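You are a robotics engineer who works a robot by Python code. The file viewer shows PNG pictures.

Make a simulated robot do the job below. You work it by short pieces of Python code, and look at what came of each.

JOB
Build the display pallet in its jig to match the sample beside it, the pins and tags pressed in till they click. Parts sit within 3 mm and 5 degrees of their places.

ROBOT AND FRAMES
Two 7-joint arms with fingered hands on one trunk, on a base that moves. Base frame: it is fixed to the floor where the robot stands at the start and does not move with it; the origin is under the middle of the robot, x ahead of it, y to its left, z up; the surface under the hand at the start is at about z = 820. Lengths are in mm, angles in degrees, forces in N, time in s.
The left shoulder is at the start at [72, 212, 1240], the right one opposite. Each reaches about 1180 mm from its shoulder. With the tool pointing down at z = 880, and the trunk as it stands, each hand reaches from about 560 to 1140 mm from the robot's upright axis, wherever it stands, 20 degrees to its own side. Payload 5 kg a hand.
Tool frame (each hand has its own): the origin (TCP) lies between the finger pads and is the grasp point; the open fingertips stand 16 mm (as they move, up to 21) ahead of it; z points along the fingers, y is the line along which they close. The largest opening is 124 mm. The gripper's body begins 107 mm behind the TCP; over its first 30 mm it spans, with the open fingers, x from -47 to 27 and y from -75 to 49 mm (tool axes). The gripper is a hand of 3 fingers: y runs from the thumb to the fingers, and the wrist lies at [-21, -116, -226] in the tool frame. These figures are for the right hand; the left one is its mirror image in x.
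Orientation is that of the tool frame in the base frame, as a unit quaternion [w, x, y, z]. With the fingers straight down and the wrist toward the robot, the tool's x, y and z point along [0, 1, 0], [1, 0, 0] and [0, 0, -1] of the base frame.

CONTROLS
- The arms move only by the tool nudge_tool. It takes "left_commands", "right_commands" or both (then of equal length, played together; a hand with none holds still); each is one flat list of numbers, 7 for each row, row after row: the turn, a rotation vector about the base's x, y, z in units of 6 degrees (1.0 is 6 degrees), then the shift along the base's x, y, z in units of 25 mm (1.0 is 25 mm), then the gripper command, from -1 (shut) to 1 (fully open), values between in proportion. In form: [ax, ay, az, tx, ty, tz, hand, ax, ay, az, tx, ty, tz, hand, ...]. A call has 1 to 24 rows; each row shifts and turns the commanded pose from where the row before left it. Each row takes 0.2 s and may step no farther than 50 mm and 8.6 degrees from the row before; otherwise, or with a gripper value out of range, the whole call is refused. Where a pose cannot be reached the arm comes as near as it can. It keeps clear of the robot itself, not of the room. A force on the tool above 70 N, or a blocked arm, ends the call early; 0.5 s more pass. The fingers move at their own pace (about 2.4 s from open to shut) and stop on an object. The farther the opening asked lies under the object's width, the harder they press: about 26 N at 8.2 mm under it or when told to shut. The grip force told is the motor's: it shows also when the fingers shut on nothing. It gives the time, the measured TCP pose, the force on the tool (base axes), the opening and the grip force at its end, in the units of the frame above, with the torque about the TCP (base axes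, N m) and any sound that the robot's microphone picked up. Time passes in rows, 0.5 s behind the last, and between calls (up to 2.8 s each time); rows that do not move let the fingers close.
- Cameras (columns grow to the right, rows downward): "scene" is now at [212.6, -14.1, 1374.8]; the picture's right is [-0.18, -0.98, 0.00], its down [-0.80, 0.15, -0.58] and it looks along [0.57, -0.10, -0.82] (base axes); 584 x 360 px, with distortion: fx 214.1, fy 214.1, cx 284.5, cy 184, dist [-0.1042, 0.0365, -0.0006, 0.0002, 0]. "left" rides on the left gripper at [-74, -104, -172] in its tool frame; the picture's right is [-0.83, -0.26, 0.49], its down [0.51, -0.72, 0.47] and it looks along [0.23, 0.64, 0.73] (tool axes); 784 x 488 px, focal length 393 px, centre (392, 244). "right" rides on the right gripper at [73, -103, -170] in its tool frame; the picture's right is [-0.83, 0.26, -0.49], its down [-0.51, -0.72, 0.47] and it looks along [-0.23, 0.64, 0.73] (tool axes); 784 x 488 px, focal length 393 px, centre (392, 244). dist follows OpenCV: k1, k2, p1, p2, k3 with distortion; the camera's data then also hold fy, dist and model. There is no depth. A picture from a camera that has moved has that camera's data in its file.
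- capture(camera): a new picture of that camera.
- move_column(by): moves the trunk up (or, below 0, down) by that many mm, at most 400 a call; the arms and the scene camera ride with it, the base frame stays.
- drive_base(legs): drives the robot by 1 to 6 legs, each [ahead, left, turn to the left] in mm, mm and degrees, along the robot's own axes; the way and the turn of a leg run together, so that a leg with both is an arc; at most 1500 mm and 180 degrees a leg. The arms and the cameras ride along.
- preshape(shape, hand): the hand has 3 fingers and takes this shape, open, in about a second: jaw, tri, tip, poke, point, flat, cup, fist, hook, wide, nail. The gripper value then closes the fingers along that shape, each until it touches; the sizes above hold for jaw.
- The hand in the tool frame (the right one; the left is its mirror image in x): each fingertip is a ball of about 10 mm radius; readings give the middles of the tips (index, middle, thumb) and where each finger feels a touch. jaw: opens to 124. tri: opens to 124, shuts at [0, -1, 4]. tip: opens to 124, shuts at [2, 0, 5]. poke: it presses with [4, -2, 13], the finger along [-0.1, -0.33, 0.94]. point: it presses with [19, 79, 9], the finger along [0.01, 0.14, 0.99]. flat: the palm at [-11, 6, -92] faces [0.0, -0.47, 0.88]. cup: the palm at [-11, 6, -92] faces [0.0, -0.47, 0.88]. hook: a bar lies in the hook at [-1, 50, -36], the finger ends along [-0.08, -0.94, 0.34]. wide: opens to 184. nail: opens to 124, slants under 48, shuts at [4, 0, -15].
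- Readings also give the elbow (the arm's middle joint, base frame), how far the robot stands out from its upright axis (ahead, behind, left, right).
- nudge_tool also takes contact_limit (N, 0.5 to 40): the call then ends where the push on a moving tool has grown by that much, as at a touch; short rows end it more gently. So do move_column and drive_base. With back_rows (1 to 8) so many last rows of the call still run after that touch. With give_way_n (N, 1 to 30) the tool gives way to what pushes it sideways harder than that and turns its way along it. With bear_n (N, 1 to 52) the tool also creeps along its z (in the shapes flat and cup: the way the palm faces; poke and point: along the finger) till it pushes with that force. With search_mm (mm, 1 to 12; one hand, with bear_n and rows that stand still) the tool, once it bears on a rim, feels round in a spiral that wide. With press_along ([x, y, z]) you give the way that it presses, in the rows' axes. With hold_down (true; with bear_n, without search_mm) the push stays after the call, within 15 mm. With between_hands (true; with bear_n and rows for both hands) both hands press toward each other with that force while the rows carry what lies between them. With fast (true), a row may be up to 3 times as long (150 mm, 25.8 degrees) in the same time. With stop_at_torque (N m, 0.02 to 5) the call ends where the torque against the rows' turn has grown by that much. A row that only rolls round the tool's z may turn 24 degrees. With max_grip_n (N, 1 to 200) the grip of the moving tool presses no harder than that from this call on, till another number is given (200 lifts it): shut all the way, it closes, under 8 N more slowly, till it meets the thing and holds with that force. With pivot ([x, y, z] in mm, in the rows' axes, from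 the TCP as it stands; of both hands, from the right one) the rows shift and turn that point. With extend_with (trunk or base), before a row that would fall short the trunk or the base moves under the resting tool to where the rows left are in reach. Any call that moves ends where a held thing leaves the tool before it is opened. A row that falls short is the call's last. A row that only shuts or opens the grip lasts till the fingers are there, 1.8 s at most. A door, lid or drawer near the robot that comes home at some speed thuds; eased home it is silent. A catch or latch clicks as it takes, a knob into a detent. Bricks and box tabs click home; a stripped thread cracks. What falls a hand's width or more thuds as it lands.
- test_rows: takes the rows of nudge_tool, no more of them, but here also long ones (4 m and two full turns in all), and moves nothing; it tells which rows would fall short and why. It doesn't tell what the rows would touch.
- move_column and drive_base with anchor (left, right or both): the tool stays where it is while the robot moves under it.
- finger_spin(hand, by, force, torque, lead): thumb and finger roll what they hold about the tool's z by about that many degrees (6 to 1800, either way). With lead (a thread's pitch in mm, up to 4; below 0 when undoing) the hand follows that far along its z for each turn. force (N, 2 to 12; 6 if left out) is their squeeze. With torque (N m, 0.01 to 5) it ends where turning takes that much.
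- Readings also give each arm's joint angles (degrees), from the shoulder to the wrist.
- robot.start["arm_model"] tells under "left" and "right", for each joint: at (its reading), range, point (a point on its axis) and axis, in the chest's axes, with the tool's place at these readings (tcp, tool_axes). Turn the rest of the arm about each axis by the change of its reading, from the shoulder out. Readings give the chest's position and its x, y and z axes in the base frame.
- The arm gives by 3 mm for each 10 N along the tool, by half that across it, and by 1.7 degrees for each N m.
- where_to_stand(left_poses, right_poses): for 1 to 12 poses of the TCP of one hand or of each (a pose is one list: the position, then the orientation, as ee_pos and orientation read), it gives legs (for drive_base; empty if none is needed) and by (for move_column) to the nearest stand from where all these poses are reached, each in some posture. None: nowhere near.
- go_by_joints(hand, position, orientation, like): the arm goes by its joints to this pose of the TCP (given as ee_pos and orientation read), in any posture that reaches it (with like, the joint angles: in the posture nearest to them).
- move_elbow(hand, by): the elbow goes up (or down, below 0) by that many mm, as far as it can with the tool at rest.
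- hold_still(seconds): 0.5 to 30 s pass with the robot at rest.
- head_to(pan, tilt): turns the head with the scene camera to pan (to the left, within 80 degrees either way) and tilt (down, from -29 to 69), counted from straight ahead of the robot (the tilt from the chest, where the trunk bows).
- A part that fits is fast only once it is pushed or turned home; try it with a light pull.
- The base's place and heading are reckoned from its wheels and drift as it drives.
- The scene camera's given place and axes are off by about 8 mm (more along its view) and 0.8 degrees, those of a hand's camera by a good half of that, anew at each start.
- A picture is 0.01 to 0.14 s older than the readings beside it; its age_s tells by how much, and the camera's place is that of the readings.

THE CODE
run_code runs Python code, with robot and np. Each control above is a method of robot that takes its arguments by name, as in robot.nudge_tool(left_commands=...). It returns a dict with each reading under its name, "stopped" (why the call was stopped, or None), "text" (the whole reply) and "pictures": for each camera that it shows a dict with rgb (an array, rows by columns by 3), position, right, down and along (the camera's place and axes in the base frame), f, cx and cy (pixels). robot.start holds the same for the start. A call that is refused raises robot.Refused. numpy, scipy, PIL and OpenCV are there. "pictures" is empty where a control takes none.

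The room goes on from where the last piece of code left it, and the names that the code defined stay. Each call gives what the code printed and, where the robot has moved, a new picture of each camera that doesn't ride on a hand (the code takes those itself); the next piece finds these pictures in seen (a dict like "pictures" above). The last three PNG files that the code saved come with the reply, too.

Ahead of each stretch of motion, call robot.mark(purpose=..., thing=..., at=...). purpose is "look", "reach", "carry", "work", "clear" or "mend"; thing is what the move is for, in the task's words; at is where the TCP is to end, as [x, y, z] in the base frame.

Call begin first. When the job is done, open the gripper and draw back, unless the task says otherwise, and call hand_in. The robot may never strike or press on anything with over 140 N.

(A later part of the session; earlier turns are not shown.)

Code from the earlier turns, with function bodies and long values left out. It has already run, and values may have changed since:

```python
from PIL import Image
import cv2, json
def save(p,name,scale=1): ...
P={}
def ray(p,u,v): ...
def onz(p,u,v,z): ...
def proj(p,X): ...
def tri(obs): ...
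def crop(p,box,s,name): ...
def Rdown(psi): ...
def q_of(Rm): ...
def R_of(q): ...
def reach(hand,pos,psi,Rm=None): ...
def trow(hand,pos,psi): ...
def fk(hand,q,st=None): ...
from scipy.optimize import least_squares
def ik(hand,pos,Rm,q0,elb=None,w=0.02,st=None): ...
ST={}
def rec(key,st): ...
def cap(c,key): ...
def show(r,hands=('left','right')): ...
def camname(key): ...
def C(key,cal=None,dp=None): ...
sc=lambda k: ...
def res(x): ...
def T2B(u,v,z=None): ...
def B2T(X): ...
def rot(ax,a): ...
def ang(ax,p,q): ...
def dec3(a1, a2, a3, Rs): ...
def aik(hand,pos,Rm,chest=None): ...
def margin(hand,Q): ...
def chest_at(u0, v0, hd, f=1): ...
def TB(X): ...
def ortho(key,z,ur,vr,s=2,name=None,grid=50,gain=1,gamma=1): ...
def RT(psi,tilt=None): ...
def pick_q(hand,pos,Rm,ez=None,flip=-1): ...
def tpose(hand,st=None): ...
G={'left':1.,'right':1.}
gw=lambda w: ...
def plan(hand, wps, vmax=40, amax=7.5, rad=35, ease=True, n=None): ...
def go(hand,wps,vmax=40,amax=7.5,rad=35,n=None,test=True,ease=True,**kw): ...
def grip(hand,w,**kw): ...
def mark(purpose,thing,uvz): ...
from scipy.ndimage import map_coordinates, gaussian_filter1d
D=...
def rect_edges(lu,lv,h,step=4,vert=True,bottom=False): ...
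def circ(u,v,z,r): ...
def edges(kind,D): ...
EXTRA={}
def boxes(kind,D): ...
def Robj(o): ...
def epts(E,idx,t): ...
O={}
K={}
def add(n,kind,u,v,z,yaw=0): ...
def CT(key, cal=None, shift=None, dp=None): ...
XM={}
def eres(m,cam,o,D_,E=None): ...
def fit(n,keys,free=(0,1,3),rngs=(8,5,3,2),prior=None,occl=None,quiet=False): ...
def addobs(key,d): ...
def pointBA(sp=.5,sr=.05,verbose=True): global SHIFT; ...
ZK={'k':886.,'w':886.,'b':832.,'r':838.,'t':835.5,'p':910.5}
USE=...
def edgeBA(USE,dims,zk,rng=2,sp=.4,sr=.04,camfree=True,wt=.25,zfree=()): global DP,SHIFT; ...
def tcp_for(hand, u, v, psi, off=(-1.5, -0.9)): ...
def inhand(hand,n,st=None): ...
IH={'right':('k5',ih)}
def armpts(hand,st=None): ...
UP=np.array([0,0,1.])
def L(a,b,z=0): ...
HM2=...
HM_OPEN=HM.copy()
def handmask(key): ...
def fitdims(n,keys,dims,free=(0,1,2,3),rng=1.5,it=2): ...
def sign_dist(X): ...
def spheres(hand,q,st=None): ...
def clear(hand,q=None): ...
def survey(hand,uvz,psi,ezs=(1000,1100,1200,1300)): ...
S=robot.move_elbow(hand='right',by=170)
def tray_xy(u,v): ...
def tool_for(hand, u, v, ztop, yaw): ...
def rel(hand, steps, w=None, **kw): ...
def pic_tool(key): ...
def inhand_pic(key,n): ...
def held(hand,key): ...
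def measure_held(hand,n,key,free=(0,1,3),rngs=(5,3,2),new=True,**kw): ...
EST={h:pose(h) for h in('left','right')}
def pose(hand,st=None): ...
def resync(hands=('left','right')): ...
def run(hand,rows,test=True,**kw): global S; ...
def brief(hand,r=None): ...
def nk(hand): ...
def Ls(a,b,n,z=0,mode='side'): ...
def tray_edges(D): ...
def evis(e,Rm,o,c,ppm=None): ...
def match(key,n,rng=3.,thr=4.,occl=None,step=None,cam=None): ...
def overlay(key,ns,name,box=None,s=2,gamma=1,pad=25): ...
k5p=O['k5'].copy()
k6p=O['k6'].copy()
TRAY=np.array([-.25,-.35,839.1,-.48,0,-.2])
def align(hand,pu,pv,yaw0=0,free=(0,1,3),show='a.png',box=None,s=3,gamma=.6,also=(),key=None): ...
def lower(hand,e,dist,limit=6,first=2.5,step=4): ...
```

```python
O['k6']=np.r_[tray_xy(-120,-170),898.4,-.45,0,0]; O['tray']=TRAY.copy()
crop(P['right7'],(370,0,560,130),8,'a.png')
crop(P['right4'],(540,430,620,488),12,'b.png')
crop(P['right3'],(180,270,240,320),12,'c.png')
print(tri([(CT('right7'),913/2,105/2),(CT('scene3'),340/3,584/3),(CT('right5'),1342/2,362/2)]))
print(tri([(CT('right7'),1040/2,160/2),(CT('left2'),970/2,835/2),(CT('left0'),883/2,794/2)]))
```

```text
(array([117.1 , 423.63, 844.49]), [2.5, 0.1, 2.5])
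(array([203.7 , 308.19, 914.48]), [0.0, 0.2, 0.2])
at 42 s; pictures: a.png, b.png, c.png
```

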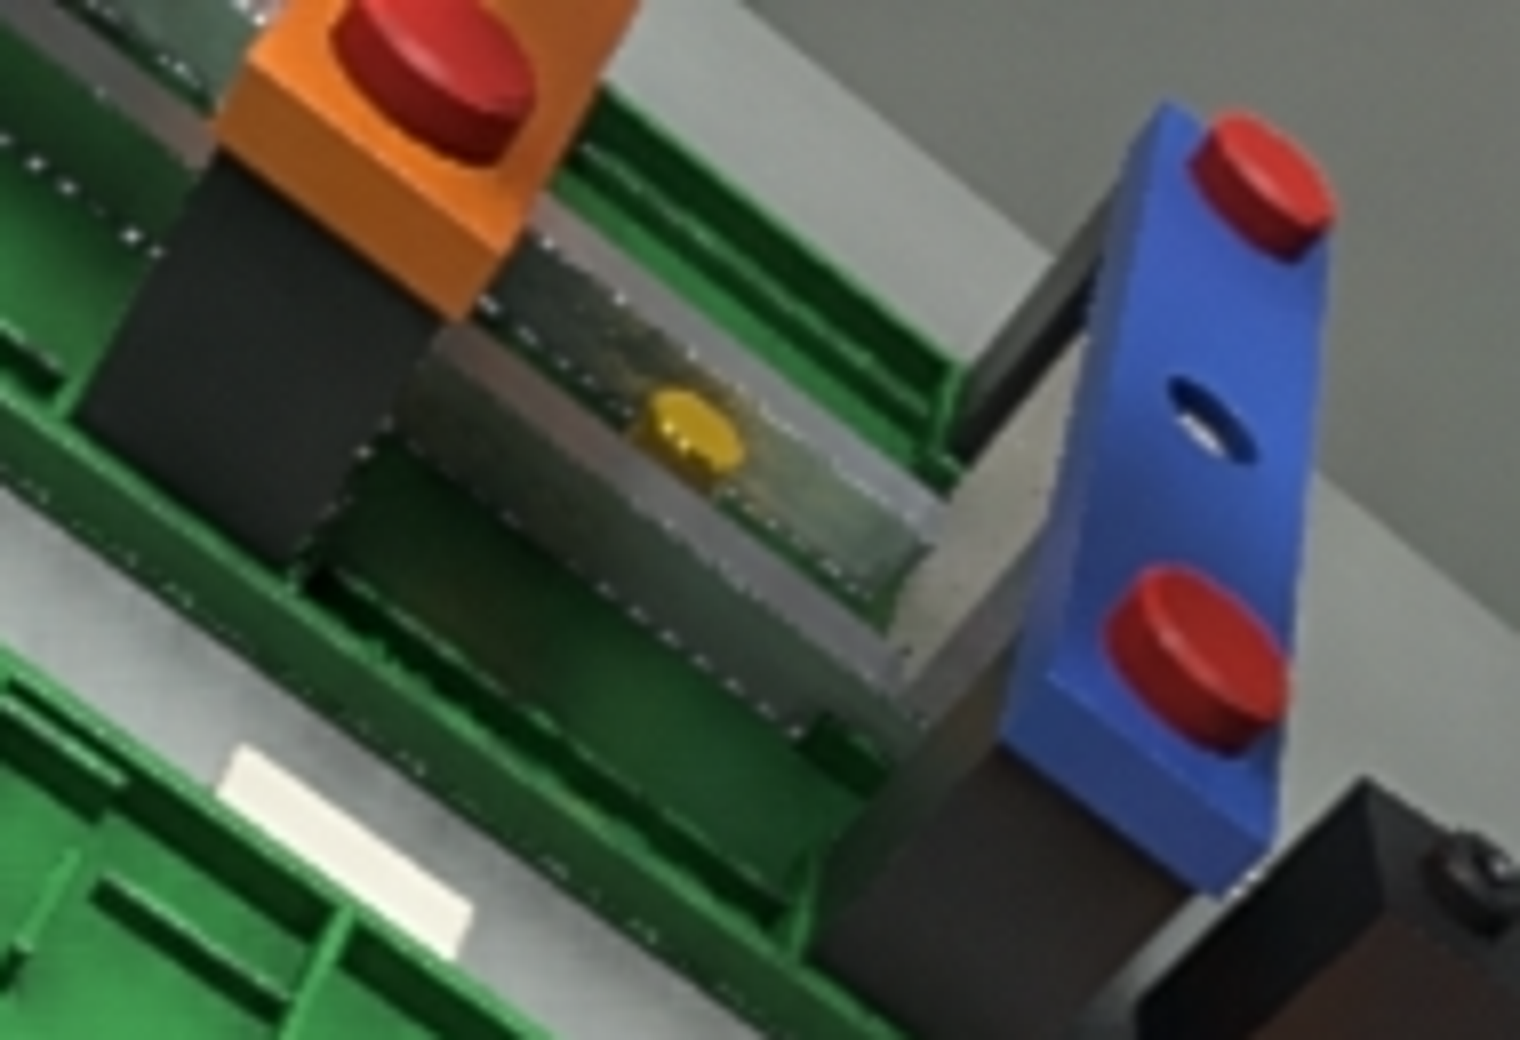

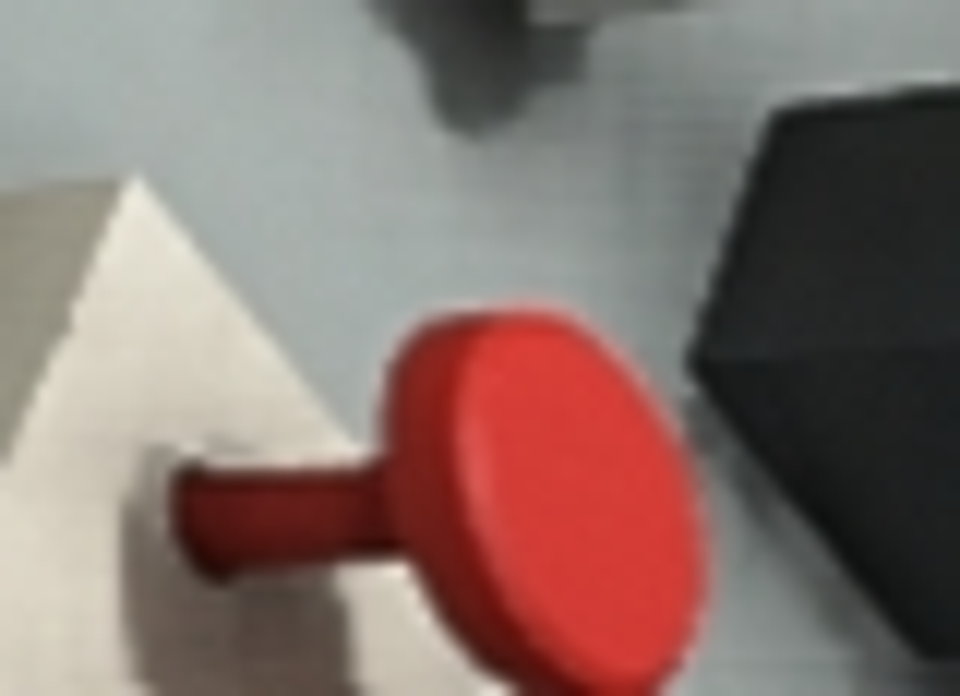

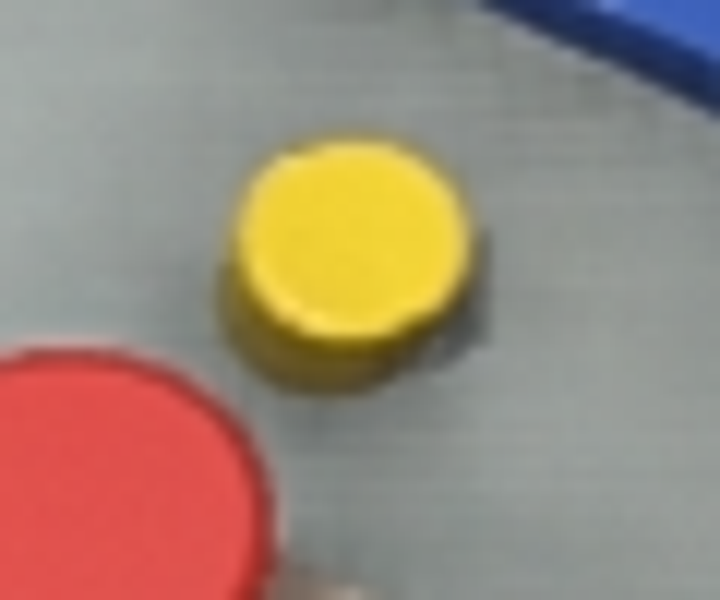

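```python
mark('clear','black block',(-123,-169,950))
grip('right',68)
psi=120;uv=tcp_for('right',-43.4,-623.5,psi,off=(-3,0))
mark('reach','tag',(*uv,838))
go('right',[(-123,-170,955),(uv[0]-25,uv[1]-5,950,psi,44),(*uv,862,psi,44)],rad=50); print(clear('right'),S['right_fingertips'])
k=nk('right');cap('right',k); fit('t2',k,free=(0,1),rngs=(5,3,2)); overlay(k,['t2'],'a.png',s=3,box=(250,220,520,470),gamma=.7);
```

```text
t=43.5 right [-123.  -169.4  878.8   89.9] tilt 0.1 F [-0.   0.1  0.5] w 65.3 g 0.1 q [ 56  47 -86 130  57 -51 -10] elb [-188 -717 1142]
t=47.4 right [ -45.3 -625.6  861.8  120. ] tilt 0.4 F [ 0.3 -0.4  0.4] w 44.2 g 0.0 q [  59   78  -80  101  115  -72 -110] elb [-340 -851 1291]
{'sign': 108, 'cam_sign': 193, 'sample': 941, 'low': 1022} [[8.9, 31.5, 5.7], [-15.0, 32.1, 5.5], [-0.1, -33.3, 3.4]]
t2 ['right13'] [ -43.72 -623.59  836.36    0.      0.      0.  ] d [-0.3  -0.08] n 40 mad 0.39
at 47 s; pictures: scene, a.png
```

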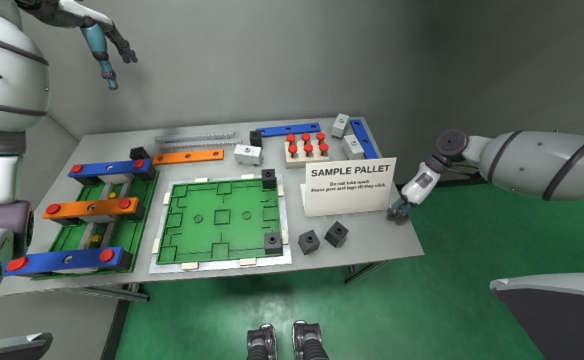

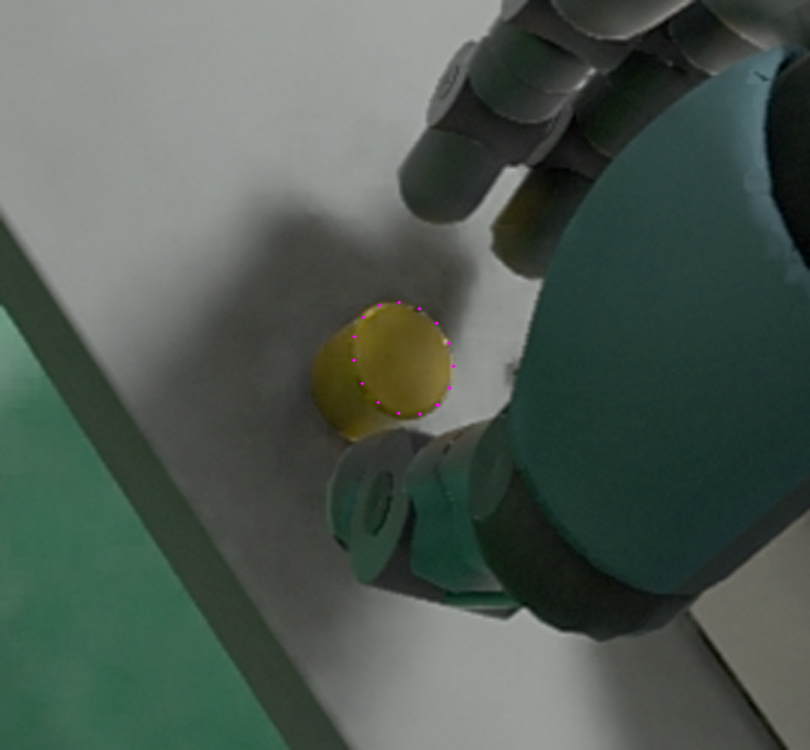

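```python
def arcs(r,z,mode,n=20,u=0,v=0):
    E=[]
    for k in range(n):
        a=k*2*np.pi/n;nn=np.array([np.cos(a),np.sin(a)]);t=np.array([-nn[1],nn[0]]);c=np.array([u,v])+nn*r;E.append(Ls(c-t*r*.12,c+t*r*.12,nn,z,mode))
    return E
EXTRA['T']=lambda D: arcs(D['tr'],0,'sil')+arcs(D['tr']-.6,0,'bot')+arcs(D['tr'],-D['th'],'bot')
_boxes=boxes
def boxes(kind,D): return _boxes({'T':'t','P':'p'}.get(kind,kind),D)
K['t1']=K['t2']='T';ZK['T']=ZK['t'];D['th']=15.;D['tr']=11.9
fitdims('t2',['right13'],['tr','th'],free=(0,1),rng=3,it=3)
go('right',[(*tcp_for('right',*O['t2'][:2],120,off=(-3,0)),843,120,42)],vmax=12)
rel('right',[(0,0,-2)]*6,contact_limit=3); print(S['right_fingertips'])
```

```text
t2 [ -43.64 -623.94  836.36    0.      0.      0.  ] {'tr': 11.67, 'th': 19.48} mad 0.24 47
t=48.3 right [ -45.2 -624.7  843.3  119.9] tilt 0.2 F [-0.1 -0.1  0.2] w 43.1 g 0.2 q [  58   76  -80   99  114  -71 -111] elb [-333 -846 1284]
t=49.8 right [ -45.6 -624.9  836.9  120. ] tilt 0.3 F [-0.  -0.5  0.2] w 42.9 g 0.1 q [  58   76  -80   98  114  -71 -111] elb [-333 -846 1279]
    STOP stopped in row 5 (right hand): the force on the tool changed by as much as was asked; the 
    right_touch: [[13.5, 32.5, 17.5], None, None]
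[[9.9, 30.7, 4.7], [-15.2, 31.3, 5.2], [0.4, -32.4, 2.3]]
at 50 s; pictures: scene
```

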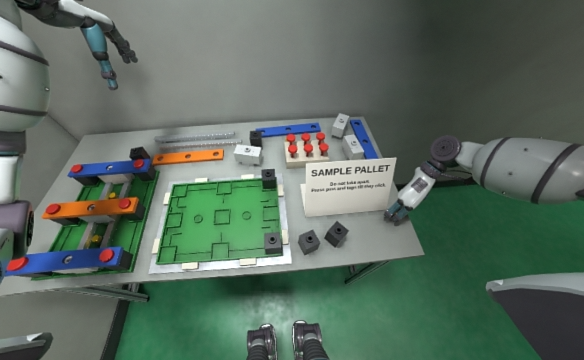

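```python
run('right',[[0,0,0,0,0,1/25,gw(6)],[0,0,0,0,0,0,gw(6)]],False)
grip('right',6) if S['right_gripper_force']<8 else None
print(S['right_fingertips'])
k=nk('right');cap('right',k); D['th']=17.5; overlay(k,['t2'],'a.png',s=5,box=(310,270,470,420),gamma=.7);
```

```text
t=50.7 right [ -44.3 -625.9  837.5  119.9] tilt 0.2 F [ 0.  -0.3  1.2] w 12.1 g 13.6 q [  58   76  -80   98  114  -71 -111] elb [-333 -846 1279]
    right_touch: [[5.4, 10.8, 6.5], [-10.0, 9.2, 5.1], [0.0, -10.8, 3.8]]
[[8.5, 18.0, 6.1], [-15.3, 16.0, 5.1], [-0.4, -19.9, 4.2]]
at 51 s; pictures: scene, a.png
```

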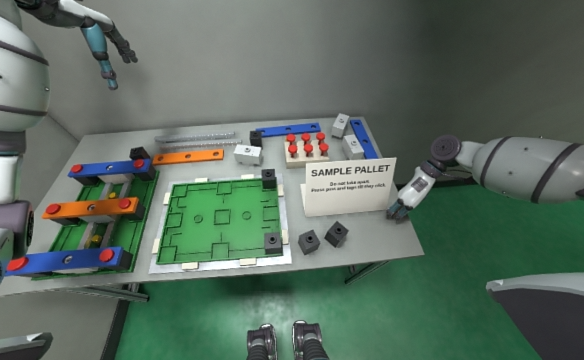

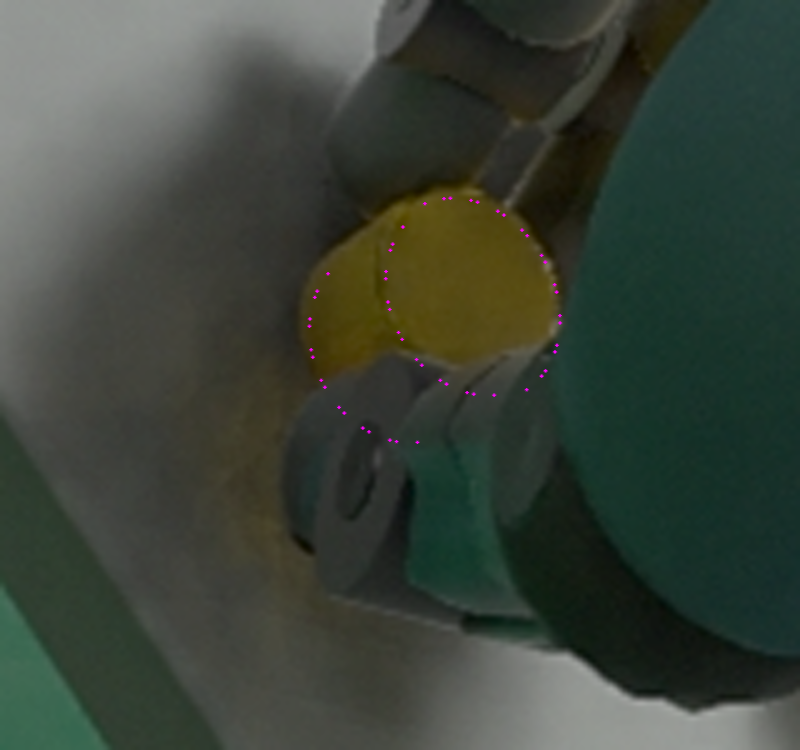

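```python
HM3=np.array([(1568,450),(1400,375),(1060,265),(970,285),(850,400),(785,510),(800,545),(880,560),(850,620),(843,672),(800,682),(778,676),(745,692),(728,720),(735,770),(745,790),(900,840),(1050,800),(1140,700),(1330,976),(1568,976)])/2
def handmask(key):
    m=np.zeros(P[key]['rgb'].shape[:2],np.uint8); h=camname(key)
    if h!='scene':
        w=ST[key][h+'_gripper_width']
        for H in ([HM3] if w<17 else [HM3,HM2] if w<36 else [HM2] if w<56 else [HM_OPEN]):
            H=H.copy()
            if h=='left':H[:,0]=784-H[:,0]
            cv2.fillPoly(m,[H.astype(np.int32)],1)
    for poly in XM.get(key,[]): cv2.fillPoly(m,[(np.array(poly)/2).astype(np.int32)],1)
    return m
O['t2'][3]=30
measure_held('right','t2',k,free=(0,1),new=False)
uv=tray_xy(0,-85); tg=tool_for('right',*uv,O['t2'][2]+11.5+3+6,0); print(tg[:3])
mark('carry','tag',(tg[0],tg[1],849))
go('right',[(-48,-626,935),(-55,-230,940,90),(tg[0],tg[1]-10,935,tg[3]),tg],rad=45)
e=align('right',0,-85,free=(0,1),s=5,box=(300,260,470,430))
```

```text
t2 ['right14'] [ -45.44 -623.71  836.36   30.      0.      0.  ] d [-1.79  0.23] n 32 mad 0.51
 in hand [-1.55  1.34  2.27] rot [179.92  -0.16   0.07]
(np.float64(-2.5091842277600334), np.float64(-86.6841982745264), np.float64(859.1293792727744))
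t=55.0 right [ -2.9 -87.2 860.5  90.3] tilt 0.3 F [-0.  -0.1 -0.4] w 12.5 g 20.8 q [ 61  33 -84 111  66 -52 -17] elb [-111 -625 1124]
    right_touch: [[4.4, 10.0, 5.1], [-10.7, 8.6, 4.0], [-0.9, -10.5, 4.7]]
t2 ['right15'] [ -2.27 -84.44 856.95   0.27  -0.16   0.09] d [ 0.81 -0.  ] n 31 mad 0.54
tray ['right15'] [ -0.81  -0.43 839.64  -0.62   0.    -0.2 ] d [-0.56 -0.08  0.54 -0.14] n 419 mad 0.13
right15 error to correct (du,dv,dyaw) [ 0.54 -0.98 -0.89] top above rim 17.3
at 55 s; pictures: scene, a.png
```

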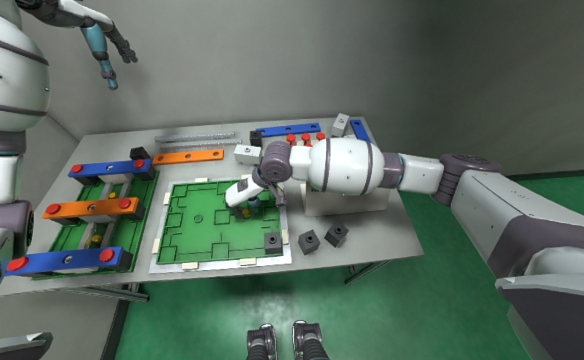

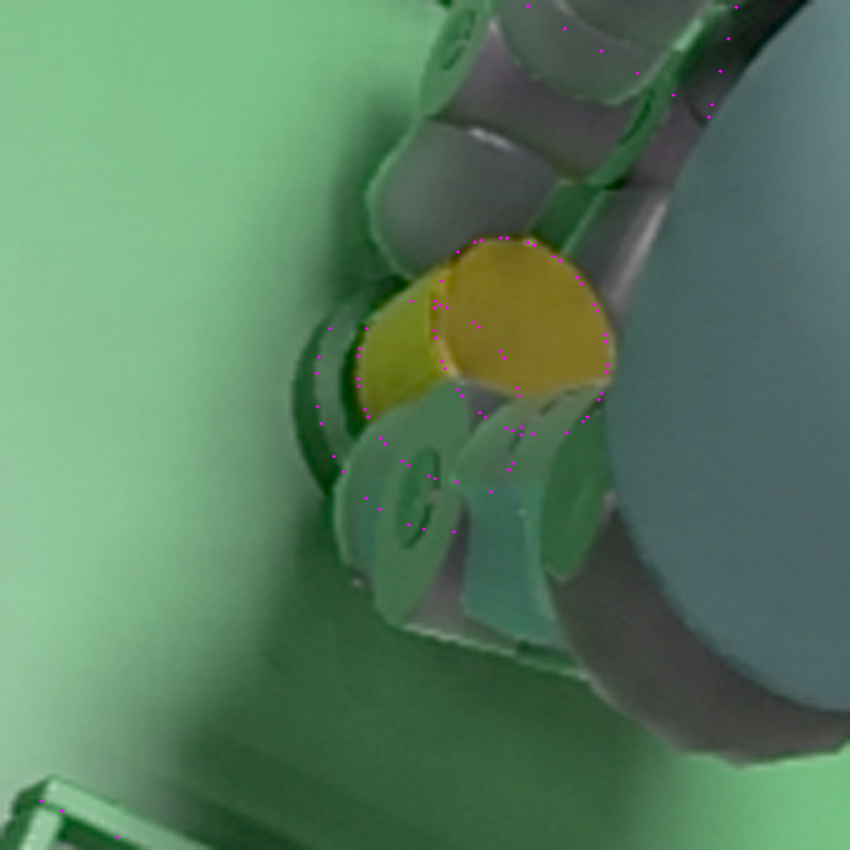

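```python
lower('right',[.8,-.6,0],14,limit=6,first=2,step=3)
n,(t,Rr)=IH['right']; IH['right']=(n,(t+[0,0,-1],Rr)); D['th']=17.
e=align('right',0,-85,free=(0,1),s=4,box=(300,260,470,430)); print(S['text'][-200:])
```

```text
t=56.3 right [ -2.5 -86.8 853.3  90.3] tilt 0.3 F [-0.1  2.2  1.8] w 12.6 g 22.8 q [ 62  33 -85 111  67 -51 -17] elb [-112 -624 1127]
    STOP stopped in row 4 (right hand): the force on the tool changed by as much as was asked; the 
    right_touch: [[4.9, 10.6, 5.4], [-10.5, 9.4, 5.4], [-0.7, -11.0, 3.2]]
t2 ['right16'] [ -0.96 -84.09 853.23   0.26   0.01   0.04] d [-0.4   0.43] n 31 mad 0.27
tray ['right16'] [  0.02   0.05 840.7   -0.62   0.    -0.2 ] d [ 0.27  0.4   1.6  -0.14] n 427 mad 0.10
right16 error to correct (du,dv,dyaw) [ 0.05 -0.85 -0.88] top above rim 12.5
 0.9894]]
head pan, tilt: [-5.0, 56.0]
stopped in row 4 (right hand): the force on the tool changed by as much as was asked; the commanded pose now lies on the row's line, as far along as the tool got
at 56 s; pictures: scene, a.png
```

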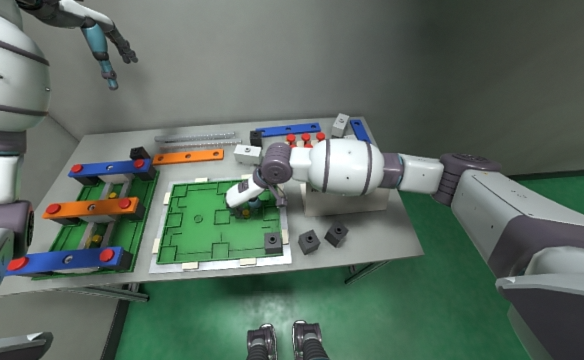

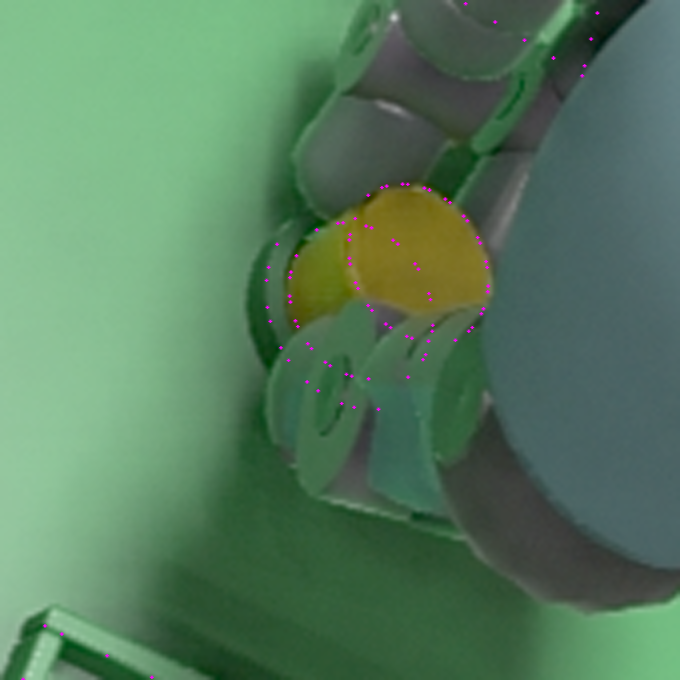

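```python
mark('work','tag',(-2.5,-87,849))
run('right',[[0,0,0,0,0,0,G['right']]]*4,False,bear_n=18,search_mm=2); print(S['text'][-420:])
e=align('right',0,-85,free=(0,1,2),s=4,box=(300,260,470,430))
```

```text
t=73.3 right [ -3.9 -87.2 850.6  90. ] tilt 5.6 F [-0.8  0.6  6.1] w 13.4 g 25.4 q [ 59  35 -84 113  60 -48 -17] elb [-128 -636 1112]
    right_touch: [[6.2, 9.0, 4.8], [-11.5, 8.0, 8.0], [0.4, -12.5, 3.5]]
    the right tool went since the first touch: [-0.5, 0.0, -3.2]
1111.8]
right joints allow a turn about the tool's z of: [150.0, -200.0]
the right tool went since the first touch: [-0.5, 0.0, -3.2]
trunk travel left (down, up): [-557.0, 7.0]
robot x, y, heading: [223.5, -187.6, 13.1]
stands out: [830.0, 260.0, 624.0, 533.0]
chest position: [212.4, -191.3, 1376.8]
chest axes: [[0.9641, 0.2229, -0.1442], [-0.2253, 0.9743, 0.0], [0.1404, 0.0325, 0.9896]]
head pan, tilt: [-5.0, 56.0]
t2 ['right17'] [  0.88 -82.16 845.55  -0.21   2.57  -5.23] d [ 2.7   2.29 -3.57] n 31 mad 0.21
tray ['right17'] [  0.21  -0.74 839.71  -0.51   0.    -0.2 ] d [ 0.46 -0.39  0.61 -0.03] n 387 mad 0.17
right17 error to correct (du,dv,dyaw) [-1.44 -3.58 -0.31] top above rim 5.8
at 73 s; pictures: scene, a.png
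```

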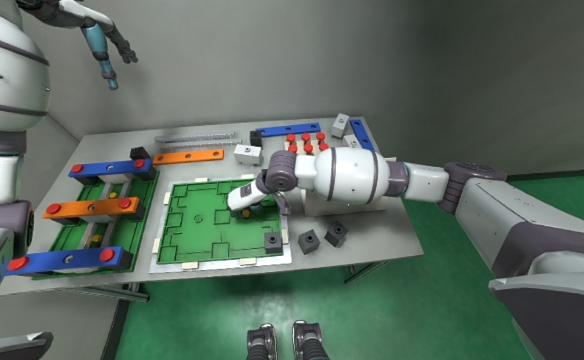

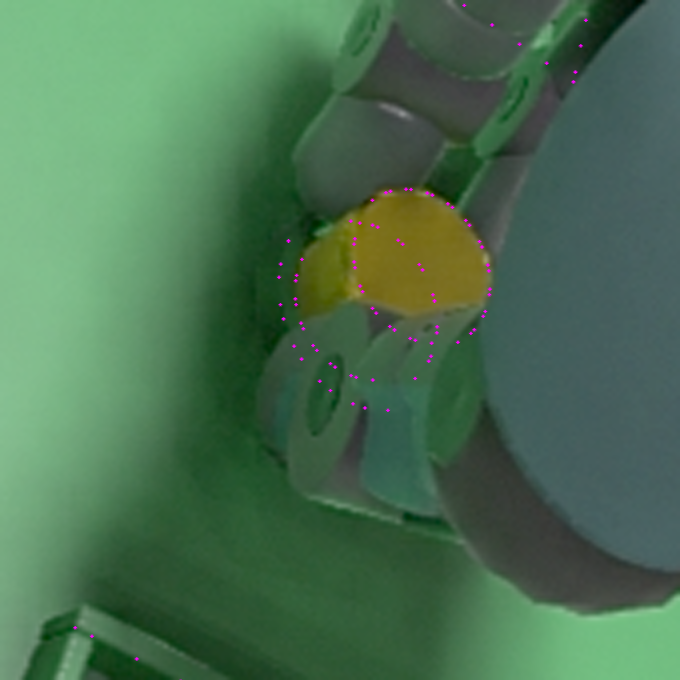

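```python
grip('right',40)
go('right',[(-3,-87,880,90)],vmax=20)
k=nk('right');cap('right',k); O['tray']=TRAY.copy();fit('tray',k,free=(0,1,2,3),rngs=(3,2,1.5),prior=[.3,.3,1,3])
O['t2']=np.r_[tray_xy(0,-85),O['tray'][2]+9,0,0,0]; fit('t2',k,free=(2,),rngs=(5,3,2)); print('top above rim',O['t2'][2]-O['tray'][2])
overlay(k,['t2','tray'],'a.png',s=6,box=(290,280,430,410),gamma=.7);
```

```text
t=75.3 right [ -3.8 -87.2 850.7  90. ] tilt 5.6 F [-0.4  0.1  0.7] w 40.7 g 0.0 q [ 59  35 -84 113  59 -48 -17] elb [-128 -636 1112]
t=76.2 right [ -2.1 -86.2 877.3  90.1] tilt 0.2 F [-0.5  0.2 -0.1] w 40.7 g 0.1 q [ 62  33 -83 113  67 -53 -16] elb [-107 -627 1132]
tray ['right18'] [ -0.92  -1.44 840.11  -0.39   0.    -0.2 ] d [-0.67 -1.09  1.01  0.09] n 407 mad 0.11
t2 ['right18'] [ -1.49 -86.44 850.77   0.     0.     0.  ] d [1.66] n 47 mad 0.33
top above rim 10.65996280204331
at 76 s; pictures: scene, a.png
```

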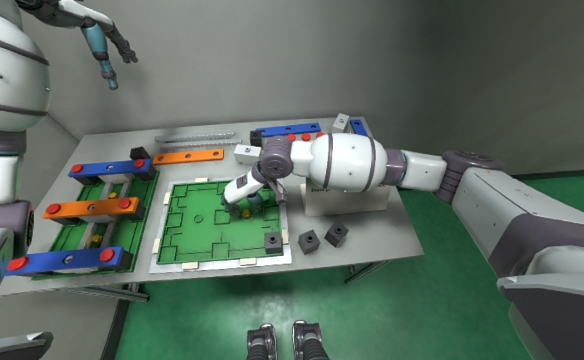

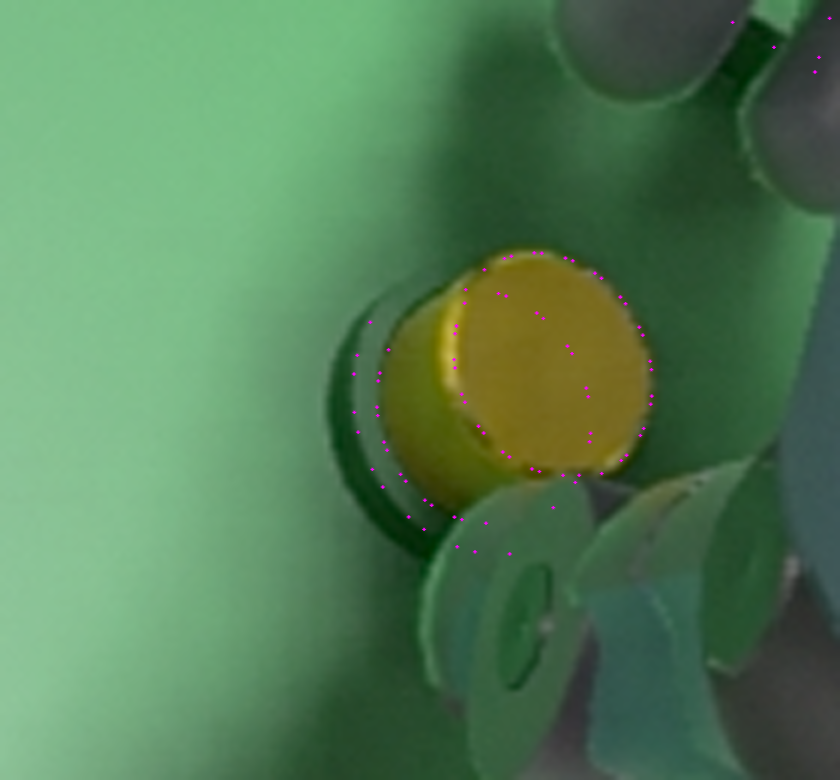

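```python
O['tray']=TRAY.copy(); O['t2']=np.r_[tray_xy(0,-85),849.8,0,0,0]
S=robot.preshape(shape='poke',hand='right'); brief('right'); print(S['right_fingertips'])
uv=tcp_for('right',*O['t2'][:2],90,off=(4,-2))
mark('work','tag',(*uv,858))
go('right',[(*uv,867,90)],vmax=12)
rel('right',[(0,0,-2)]*10,contact_limit=30); print(S['right_fingertips']); print(S['text'][-300:])
```

```text
t=77.8 right [ -1.7 -86.8 877.4  90.3] tilt 0.2 F [-0.8  0.2 -0.3] w 0.0 g 0.0 q [ 62  34 -83 113  67 -53 -16] elb [-107 -627 1132]
[[3.3, 7.0, 5.7], [-13.7, -4.5, -49.5], [12.5, -1.1, -47.2]]
t=78.7 right [  4.2 -83.5 867.3  90.3] tilt 0.1 F [-1.6  0.8  4.5] w 0.0 g 0.0 q [ 62  33 -83 111  67 -52 -17] elb [-108 -622 1123]
    right_touch: [[9.2, 3.2, 15.0], None, None]
    heard: snap
t=81.0 right [  5.7 -82.6 864.4  90.2] tilt 0.5 F [-0.6 -0.6  0.6] w 0.0 g 0.1 q [ 62  32 -83 110  68 -53 -18] elb [-106 -617 1123]
    STOP stopped in row 9 (right hand): the force on the tool changed by as much as was asked; the 
    right_touch: [[3.8, 5.0, 14.3], None, None]
[[4.2, 4.1, 5.6], [-14.1, -3.9, -57.0], [8.1, -3.9, -50.5]]
4.3, -191.0, 1375.9]
chest axes: [[0.9638, 0.2229, -0.1464], [-0.2253, 0.9743, 0.0], [0.1426, 0.033, 0.9892]]
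head pan, tilt: [-5.0, 56.0]
stopped in row 9 (right hand): the force on the tool changed by as much as was asked; the commanded pose now lies on the row's line, as far along as the tool got
at 81 s; pictures: scene
```

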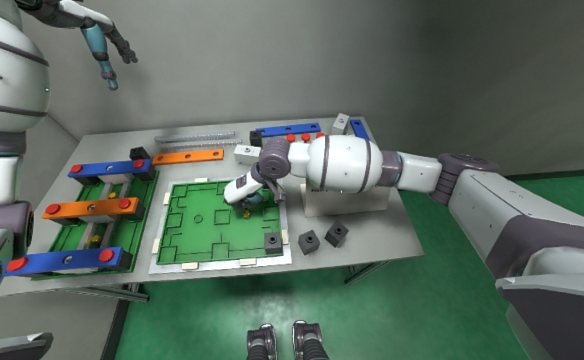

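```python
mark('clear','tag',(5,-85,890))
go('right',[(5,-85,890,90)],vmax=25)
S=robot.preshape(shape='jaw',hand='right'); G['right']=1.; brief('right')
k=nk('right');cap('right',k); O['tray']=TRAY.copy();fit('tray',k,free=(0,1,2,3),rngs=(3,2,1.5),prior=[.3,.3,1,3])
O['t2']=np.r_[tray_xy(0,-85),O['tray'][2]+9,0,0,0]; fit('t2',k,free=(2,),rngs=(5,3,2)); print('top above rim',O['t2'][2]-O['tray'][2])
overlay(k,['t2','tray'],'a.png',s=5,box=(290,280,430,410),gamma=.7); O['tray']=TRAY.copy()
survey('right',(348,-271,840),90,(1100,1150,1200,1300))
```

```text
t=81.9 right [  3.8 -88.  891.6  90.1] tilt 0.2 F [-0.2 -0.5  0.4] w 0.0 g 0.0 q [ 63  33 -82 113  68 -54 -16] elb [-103 -627 1134]
t=82.8 right [  3.9 -87.8 891.4  90.2] tilt 0.1 F [-0.5 -0.4 -0.2] w 114.0 g 0.1 q [ 63  33 -82 113  68 -54 -16] elb [-103 -627 1134]
tray ['right19'] [  0.38  -1.7  838.86  -0.46   0.    -0.2 ] d [ 0.63 -1.35 -0.24  0.02] n 365 mad 0.09
t2 ['right19'] [ -0.3  -86.7  848.72   0.     0.     0.  ] d [0.86] n 51 mad 0.53
top above rim 9.857752065563545
   right (348, -271, 840) elb [ -63. -480. 1098.] [ 59.  13. -35.  48.  70. -81. -78.] {'sign': 28, 'cam_sign': 174, 'sample': 638, 'low': 994}
   right (348, -271, 840) elb [ -43. -525. 1150.] [ 67.  20. -62.  48.  94. -70. -77.] {'sign': 69, 'cam_sign': 174, 'sample': 638, 'low': 1000}
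   right (348, -271, 840) elb [ -24. -540. 1200.] [ 76.  22. -85.  48. 115. -61. -79.] {'sign': 100, 'cam_sign': 174, 'sample': 638, 'low': 1000}
   right (348, -271, 840) elb [  13. -510. 1298.] [  92.   17. -129.   48.  162.  -50.  -95.] {'sign': 157, 'cam_sign': 174, 'sample': 638, 'low': 1000}
at 83 s; pictures: scene, a.png
```

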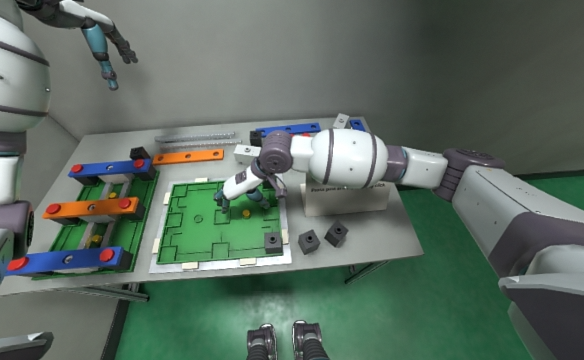

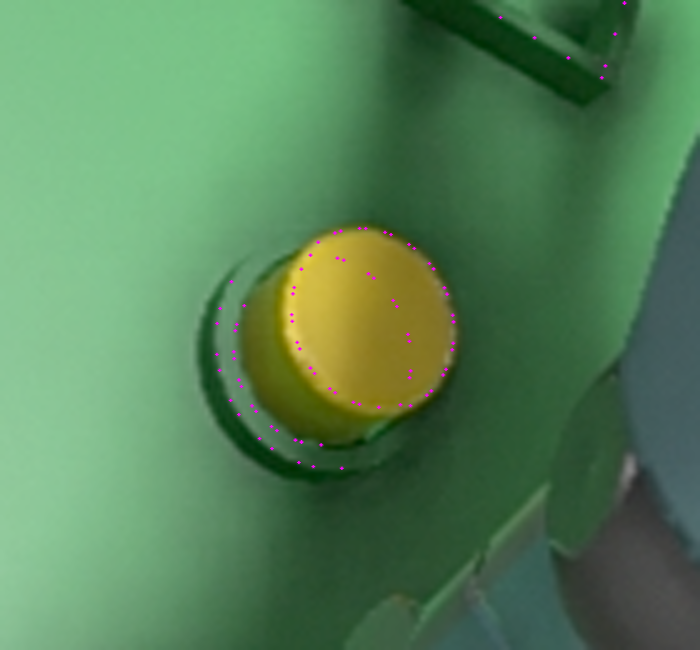

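```python
O['t2']=np.r_[tray_xy(0,-85),849,0,0,0]; D['th']=18.; O['t1'][2]=839; ZK['T']=839.
fit('t1',['left2','right3'],free=(0,1),rngs=(3,2))
uv=tcp_for('right',*O['t1'][:2],90,off=(-2.5,0.3))
mark('reach','tag',(*uv,840))
go('right',[(10,-90,960,90,80),(uv[0],uv[1],965,90,42),(*uv,866,90,42)],rad=40); print(clear('right'))
k=nk('right');cap('right',k); fit('t1',k,free=(0,1),rngs=(5,3,2)); overlay(k,['t1','p4','p5','b1'],'a.png',s=1.5,box=(0,0,784,488),gamma=.8);
```

```text
t1 ['left2', 'right3'] [ 349.29 -269.78  839.      0.23    0.      0.  ] d [-0.88  1.71] n 102 mad 0.39
t=86.3 right [ 346.8 -269.4  867.4   89.6] tilt 0.2 F [-0.6  0.1  0.3] w 41.5 g 0.0 q [ 71  22 -69  51 100 -68 -74] elb [ -37 -544 1174]
{'sign': 95, 'cam_sign': 178, 'sample': 643, 'low': 1028}
t1 ['right20'] [ 352.03 -272.7   839.      0.23    0.      0.  ] d [ 2.74 -2.91] n 38 mad 0.11
at 86 s; pictures: scene, a.png
```

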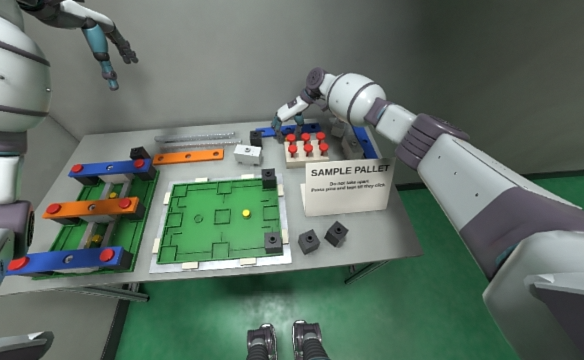

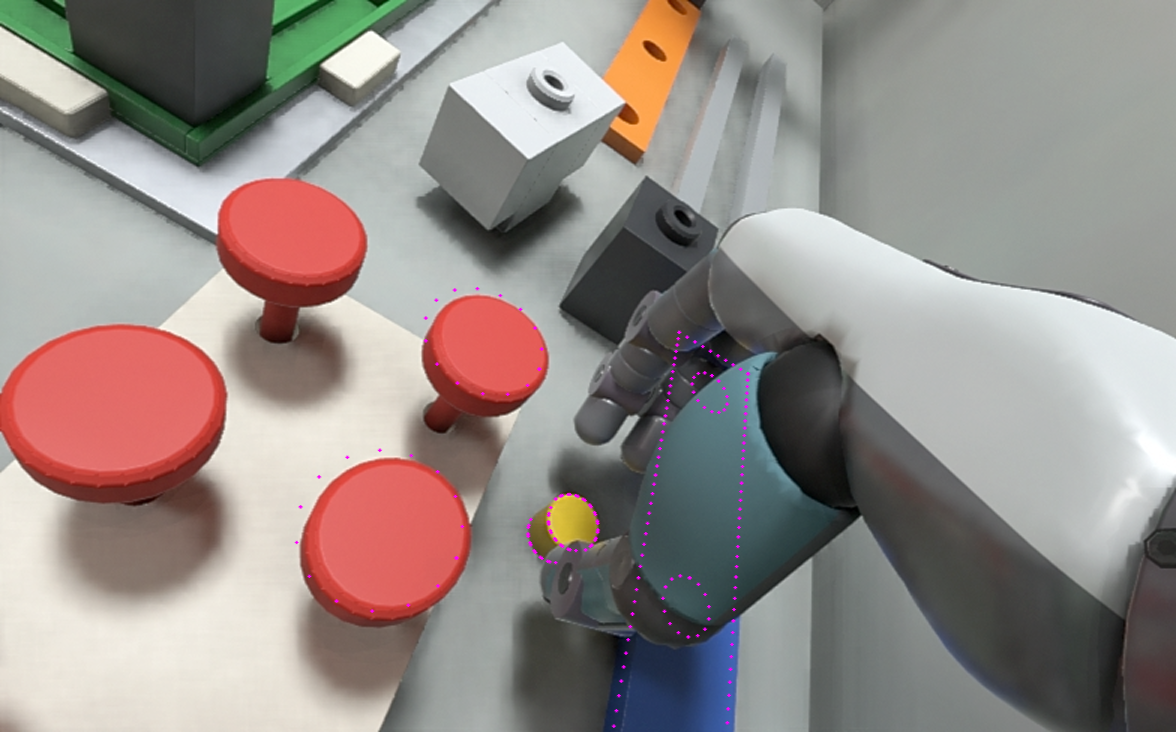

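```python
GHOST={'k5o','k6o'}
add('k5o','k',-88.4,-498.1,886.8,27.2);add('k6o','k',-130.7,-597.7,886.8,-17.2)
_match=match
def match(key,n,rng=3.,thr=4.,occl=None,step=None,cam=None): return _match(key,n,rng,thr,[m for m in O if m not in GHOST or m==n] if occl is None else occl,step,cam)
D.update(ph=10.,pc=1.2,pr=18.)
EXTRA['P']=lambda D: arcs(D['pr']-.3,-.3,'sil',28)+arcs(D['pr'],-D['ph'],'bot',28)
for i in range(1,7):K['p%d'%i]='P'
ZK['P']=912.
def prefit(key,ns,rngs=(6,4,2.5)):
    # per-picture nuisance pose that brings the named things into register
    dp=np.zeros(6)
    for rg in rngs:
        cam=CT(key,dp=dp); ms=[m for m in(match(key,n,rg,cam=cam) for n in ns) if m]; Es={n:edges(K[n],D) for n in ns}
        def f(x):
            c=CT(key,dp=x); return np.concatenate([eres(m,c,O[m['n']],D,Es[m['n']]) for m in ms]+[x*[.2,.2,.2,2,2,2]])
        s=least_squares(f,dp,loss='cauchy',f_scale=max(.4,rg/5)); dp=s.x
    print(key,'dp',dp,'shift',CT(key,dp=dp)['position']-CT(key)['position'],'mad',np.median(np.abs(s.fun)).round(2)); return dp
O['t1'][:2]=[350.2,-271.5]
DP0={'right20':prefit('right20',['k1','w1','p1','p2','p4','p5','t1','tray','or'])}
for k in['right7','right8','right9','right15','right16','right18','right19']: DP0[k]=prefit(k,['tray'],rngs=(3,2))
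_m2=match
def match(key,n,rng=3.,thr=4.,occl=None,step=None,cam=None): return _m2(key,n,rng,thr,occl,step,CT(key,dp=DP0[key]) if cam is None and key in DP0 else cam)
U2={n:list(v) for n,v in USE.items() if n not in('k5','k6','t2')}
U2['k5o']=['right5'];U2['k6o']=['right5','right6'];U2['tray']=['right7','right8','right15','right19','right20','right2','left2','left0','right0']
for n in['k1','w1','p1','p2','p4','p5','t1','or']:U2[n].append('right20')
U2['k1'].append('right7');U2['k2'].append('right7')
O['tray'][5]=0
for it in range(2):
    edgeBA(U2,['a','hb','wl','bl','bw','br','rl','rw','tr','th','pr','ph','pi','po','pu','pv','rimh'],list('kwbrTPy'),sp=.6,sr=.06); DP0=dict(DP)
for n in U2:print(n,O[n][:4].round(1),end='; ')
print();print({k:v.round(2).tolist() for k,v in DP.items() if k[0]=='r'})
```

```text
right20 dp [-1.16 -1.07 -0.19  0.14 -0.33  0.34] shift [-1.55  0.36  0.07] mad 0.24
right7 dp [-0.21 -0.24 -0.04  0.   -0.02  0.06] shift [-0.3   0.09  0.04] mad 0.09
right8 dp [-0.22  1.13  0.09  0.08  0.04  0.01] shift [ 0.41 -0.81 -0.72] mad 0.1
right9 dp [-0.12  0.34  0.63  0.12  0.04  0.02] shift [ 0.22  0.14 -0.68] mad 0.09
right15 dp [ 0.87  1.07  0.54  0.1  -0.12 -0.05] shift [ 1.39 -0.19 -0.47] mad 0.11
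right16 dp [-0.44  1.31  0.8   0.06 -0.13 -0.07] shift [ 0.48 -0.54 -1.42] mad 0.1
right18 dp [ 0.61 -0.15  1.58 -0.05 -0.04  0.12] shift [ 0.8   1.28 -0.78] mad 0.1
right19 dp [ 0.08 -1.22  0.69  0.03 -0.03  0.07] shift [-0.4   1.34  0.11] mad 0.09
cal [[ -1.23   0.56   3.47  -0.12   0.09   0.24]
 [ -0.77  -2.21 -11.58   0.26  -0.26   0.09]
 [ -5.54   5.29  12.99  -0.13   0.45  -0.05]] 
sd [1.36 1.36 1.98 0.08 0.09 0.07 1.25 1.17 1.83 0.04 0.04 0.06] shift [-0.3  -0.3   0.6  -0.28]
{'a': np.float64(47.61), 'hb': np.float64(7.4), 'wl': np.float64(99.94), 'bl': np.float64(300.05), 'bw': np.float64(52.04), 'br': np.float64(12.5), 'rl': np.float64(369.84), 'rw': np.float64(20.79), 'tr': np.float64(11.84), 'th': np.float64(17.69), 'pr': np.float64(17.99), 'ph': np.float64(9.83), 'pi': np.float64(24.73), 'po': np.float64(27.16), 'pu': np.float64(120.15), 'pv': np.float64(169.79), 'rimh': np.float64(15.17)} {'k': np.float64(887.7), 'w': np.float64(887.97), 'b': np.float64(831.9), 'r': np.float64(837.28), 'T': np.float64(837.07), 'P': np.float64(912.96), 'y': np.float64(838.82)}
mad 0.129 max dp [0.99 1.19 0.7  0.08 0.11 0.15]
cal [[ -1.29   0.04   4.14  -0.13   0.11   0.29]
 [ -0.97  -2.35 -11.45   0.25  -0.24   0.13]
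 [ -5.73   5.34  13.3   -0.13   0.46  -0.02]] 
sd [1.35 1.36 1.97 0.07 0.08 0.07 1.25 1.17 1.83 0.04 0.04 0.06] shift [-0.27 -0.11  0.4  -0.28]
{'a': np.float64(47.6), 'hb': np.float64(7.47), 'wl': np.float64(99.91), 'bl': np.float64(299.99), 'bw': np.float64(52.03), 'br': np.float64(12.51), 'rl': np.float64(369.76), 'rw': np.float64(20.8), 'tr': np.float64(12.02), 'th': np.float64(17.2), 'pr': np.float64(17.99), 'ph': np.float64(9.81), 'pi': np.float64(24.69), 'po': np.float64(27.21), 'pu': np.float64(120.16), 'pv': np.float64(169.75), 'rimh': np.float64(14.92)} {'k': np.float64(887.31), 'w': np.float64(887.53), 'b': np.float64(831.5), 'r': np.float64(836.84), 'T': np.float64(836.44), 'P': np.float64(912.48), 'y': np.float64(839.11)}
mad 0.126 max dp [0.99 1.35 0.65 0.06 0.09 0.1 ]
k1 [ 336.7 -130.1  887.3   -1.4]; k2 [297.3 361.2 887.3  27.7]; k3 [-127.2 -280.5  887.3   18.9]; k4 [-110.2 -372.6  887.3   39. ]; w1 [251.1 -97.  887.5  74.3]; w2 [ 389.9 -510.5  887.5  -31.1]; or [296.9 165.3 831.5  90. ]; b1 [ 418.5 -277.6  831.5   92.8]; t1 [ 351.2 -270.8  836.4   -3. ]; rA [367.  121.3 836.8  88.5]; rB [420.2 156.2 836.8  88.8]; p1 [ 222.  -271.4  912.5   -6. ]; p2 [ 221.5 -331.3  912.5   -0.9]; p3 [ 221.  -391.4  912.5   -5.4]; p4 [ 282.  -271.8  912.5    4.5]; p5 [ 281.6 -331.8  912.5    4.5]; p6 [ 281.1 -391.8  912.5    2.6]; k5o [ -88.9 -497.5  887.3   27.1]; k6o [-131.2 -596.9  887.3  -17.3]; tray [ -0.8   0.5 839.1  -0.4]; 
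{'right0': [-0.27, -0.3, -0.3, -0.01, 0.04, -0.03], 'right15': [0.29, 0.66, 0.3, 0.05, -0.09, -0.09], 'right19': [-0.28, -1.35, 0.5, 0.01, -0.03, 0.03], 'right2': [0.68, 0.12, 0.1, -0.04, 0.07, -0.07], 'right20': [-0.99, -0.49, -0.4, 0.06, -0.05, 0.1], 'right3': [-0.27, 0.28, 0.65, -0.02, 0.0, 0.01], 'right4': [0.79, 0.34, -0.45, -0.03, 0.08, -0.03], 'right5': [-0.41, -0.24, -0.03, -0.02, 0.06, 0.04], 'right6': [0.79, 0.1, -0.42, 0.02, -0.02, 0.03], 'right7': [-0.16, -0.21, 0.0, -0.03, -0.06, 0.02], 'right8': [-0.2, 1.01, -0.07, 0.02, -0.01, -0.01]}
at 86 s; pictures: none, as the robot has not moved
```

```python
TRAY=O['tray'].copy(); DP0={}
for n,(a,b) in dict(k5=(120,-170),k6=(-120,-170),t2=(0,-85)).items(): O[n][:2]=tray_xy(a,b)
def sync_pic(hand,key):
    # take the tool pose that goes with this picture as the present one, so that moves are relative to what it shows
    p,Rt=pic_tool(key); EST[hand]=(TB(p),EST[hand][1])
fit('t1','right20',free=(0,1),rngs=(4,3,2)); sync_pic('right','right20')
uv=tcp_for('right',*O['t1'][:2],90,off=(-2.5,0.3))
go('right',[(*uv,855,90),(*uv,839.5,90)],vmax=14,rad=5)
grip('right',5)
k=nk('right');measure_held('right','t1',k,free=(0,1)); overlay(k,['t1'],'a.png',s=4,box=(310,270,470,420),gamma=.7);
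```

```text
t1 ['right20'] [ 352.71 -270.72  836.44   -2.97    0.      0.  ] d [1.54 0.06] n 39 mad 0.19
t=87.5 right [ 349.  -270.3  835.7   90.2] tilt 0.2 F [ 0.2  0.3 -0.4] w 41.5 g 0.0 q [ 69  20 -69  46 100 -67 -78] elb [ -38 -526 1164]
t=88.8 right [ 349.3 -270.6  835.8   90.2] tilt 0.2 F [0.1 0.1 0.2] w 15.2 g 17.8 q [ 69  20 -69  46 100 -67 -78] elb [ -38 -526 1164]
    right_touch: [[4.7, 11.3, 4.5], [-11.1, 11.6, 3.6], [-0.4, -8.7, 3.3]]
t1 ['right21'] [ 352.33 -267.45  836.44   -2.97    0.      0.  ] d [-0.38  3.27] n 29 mad 0.27
 in hand [-3.27  2.67 -0.51] rot [-176.77    0.09    0.06]
at 89 s; pictures: scene, a.png
```

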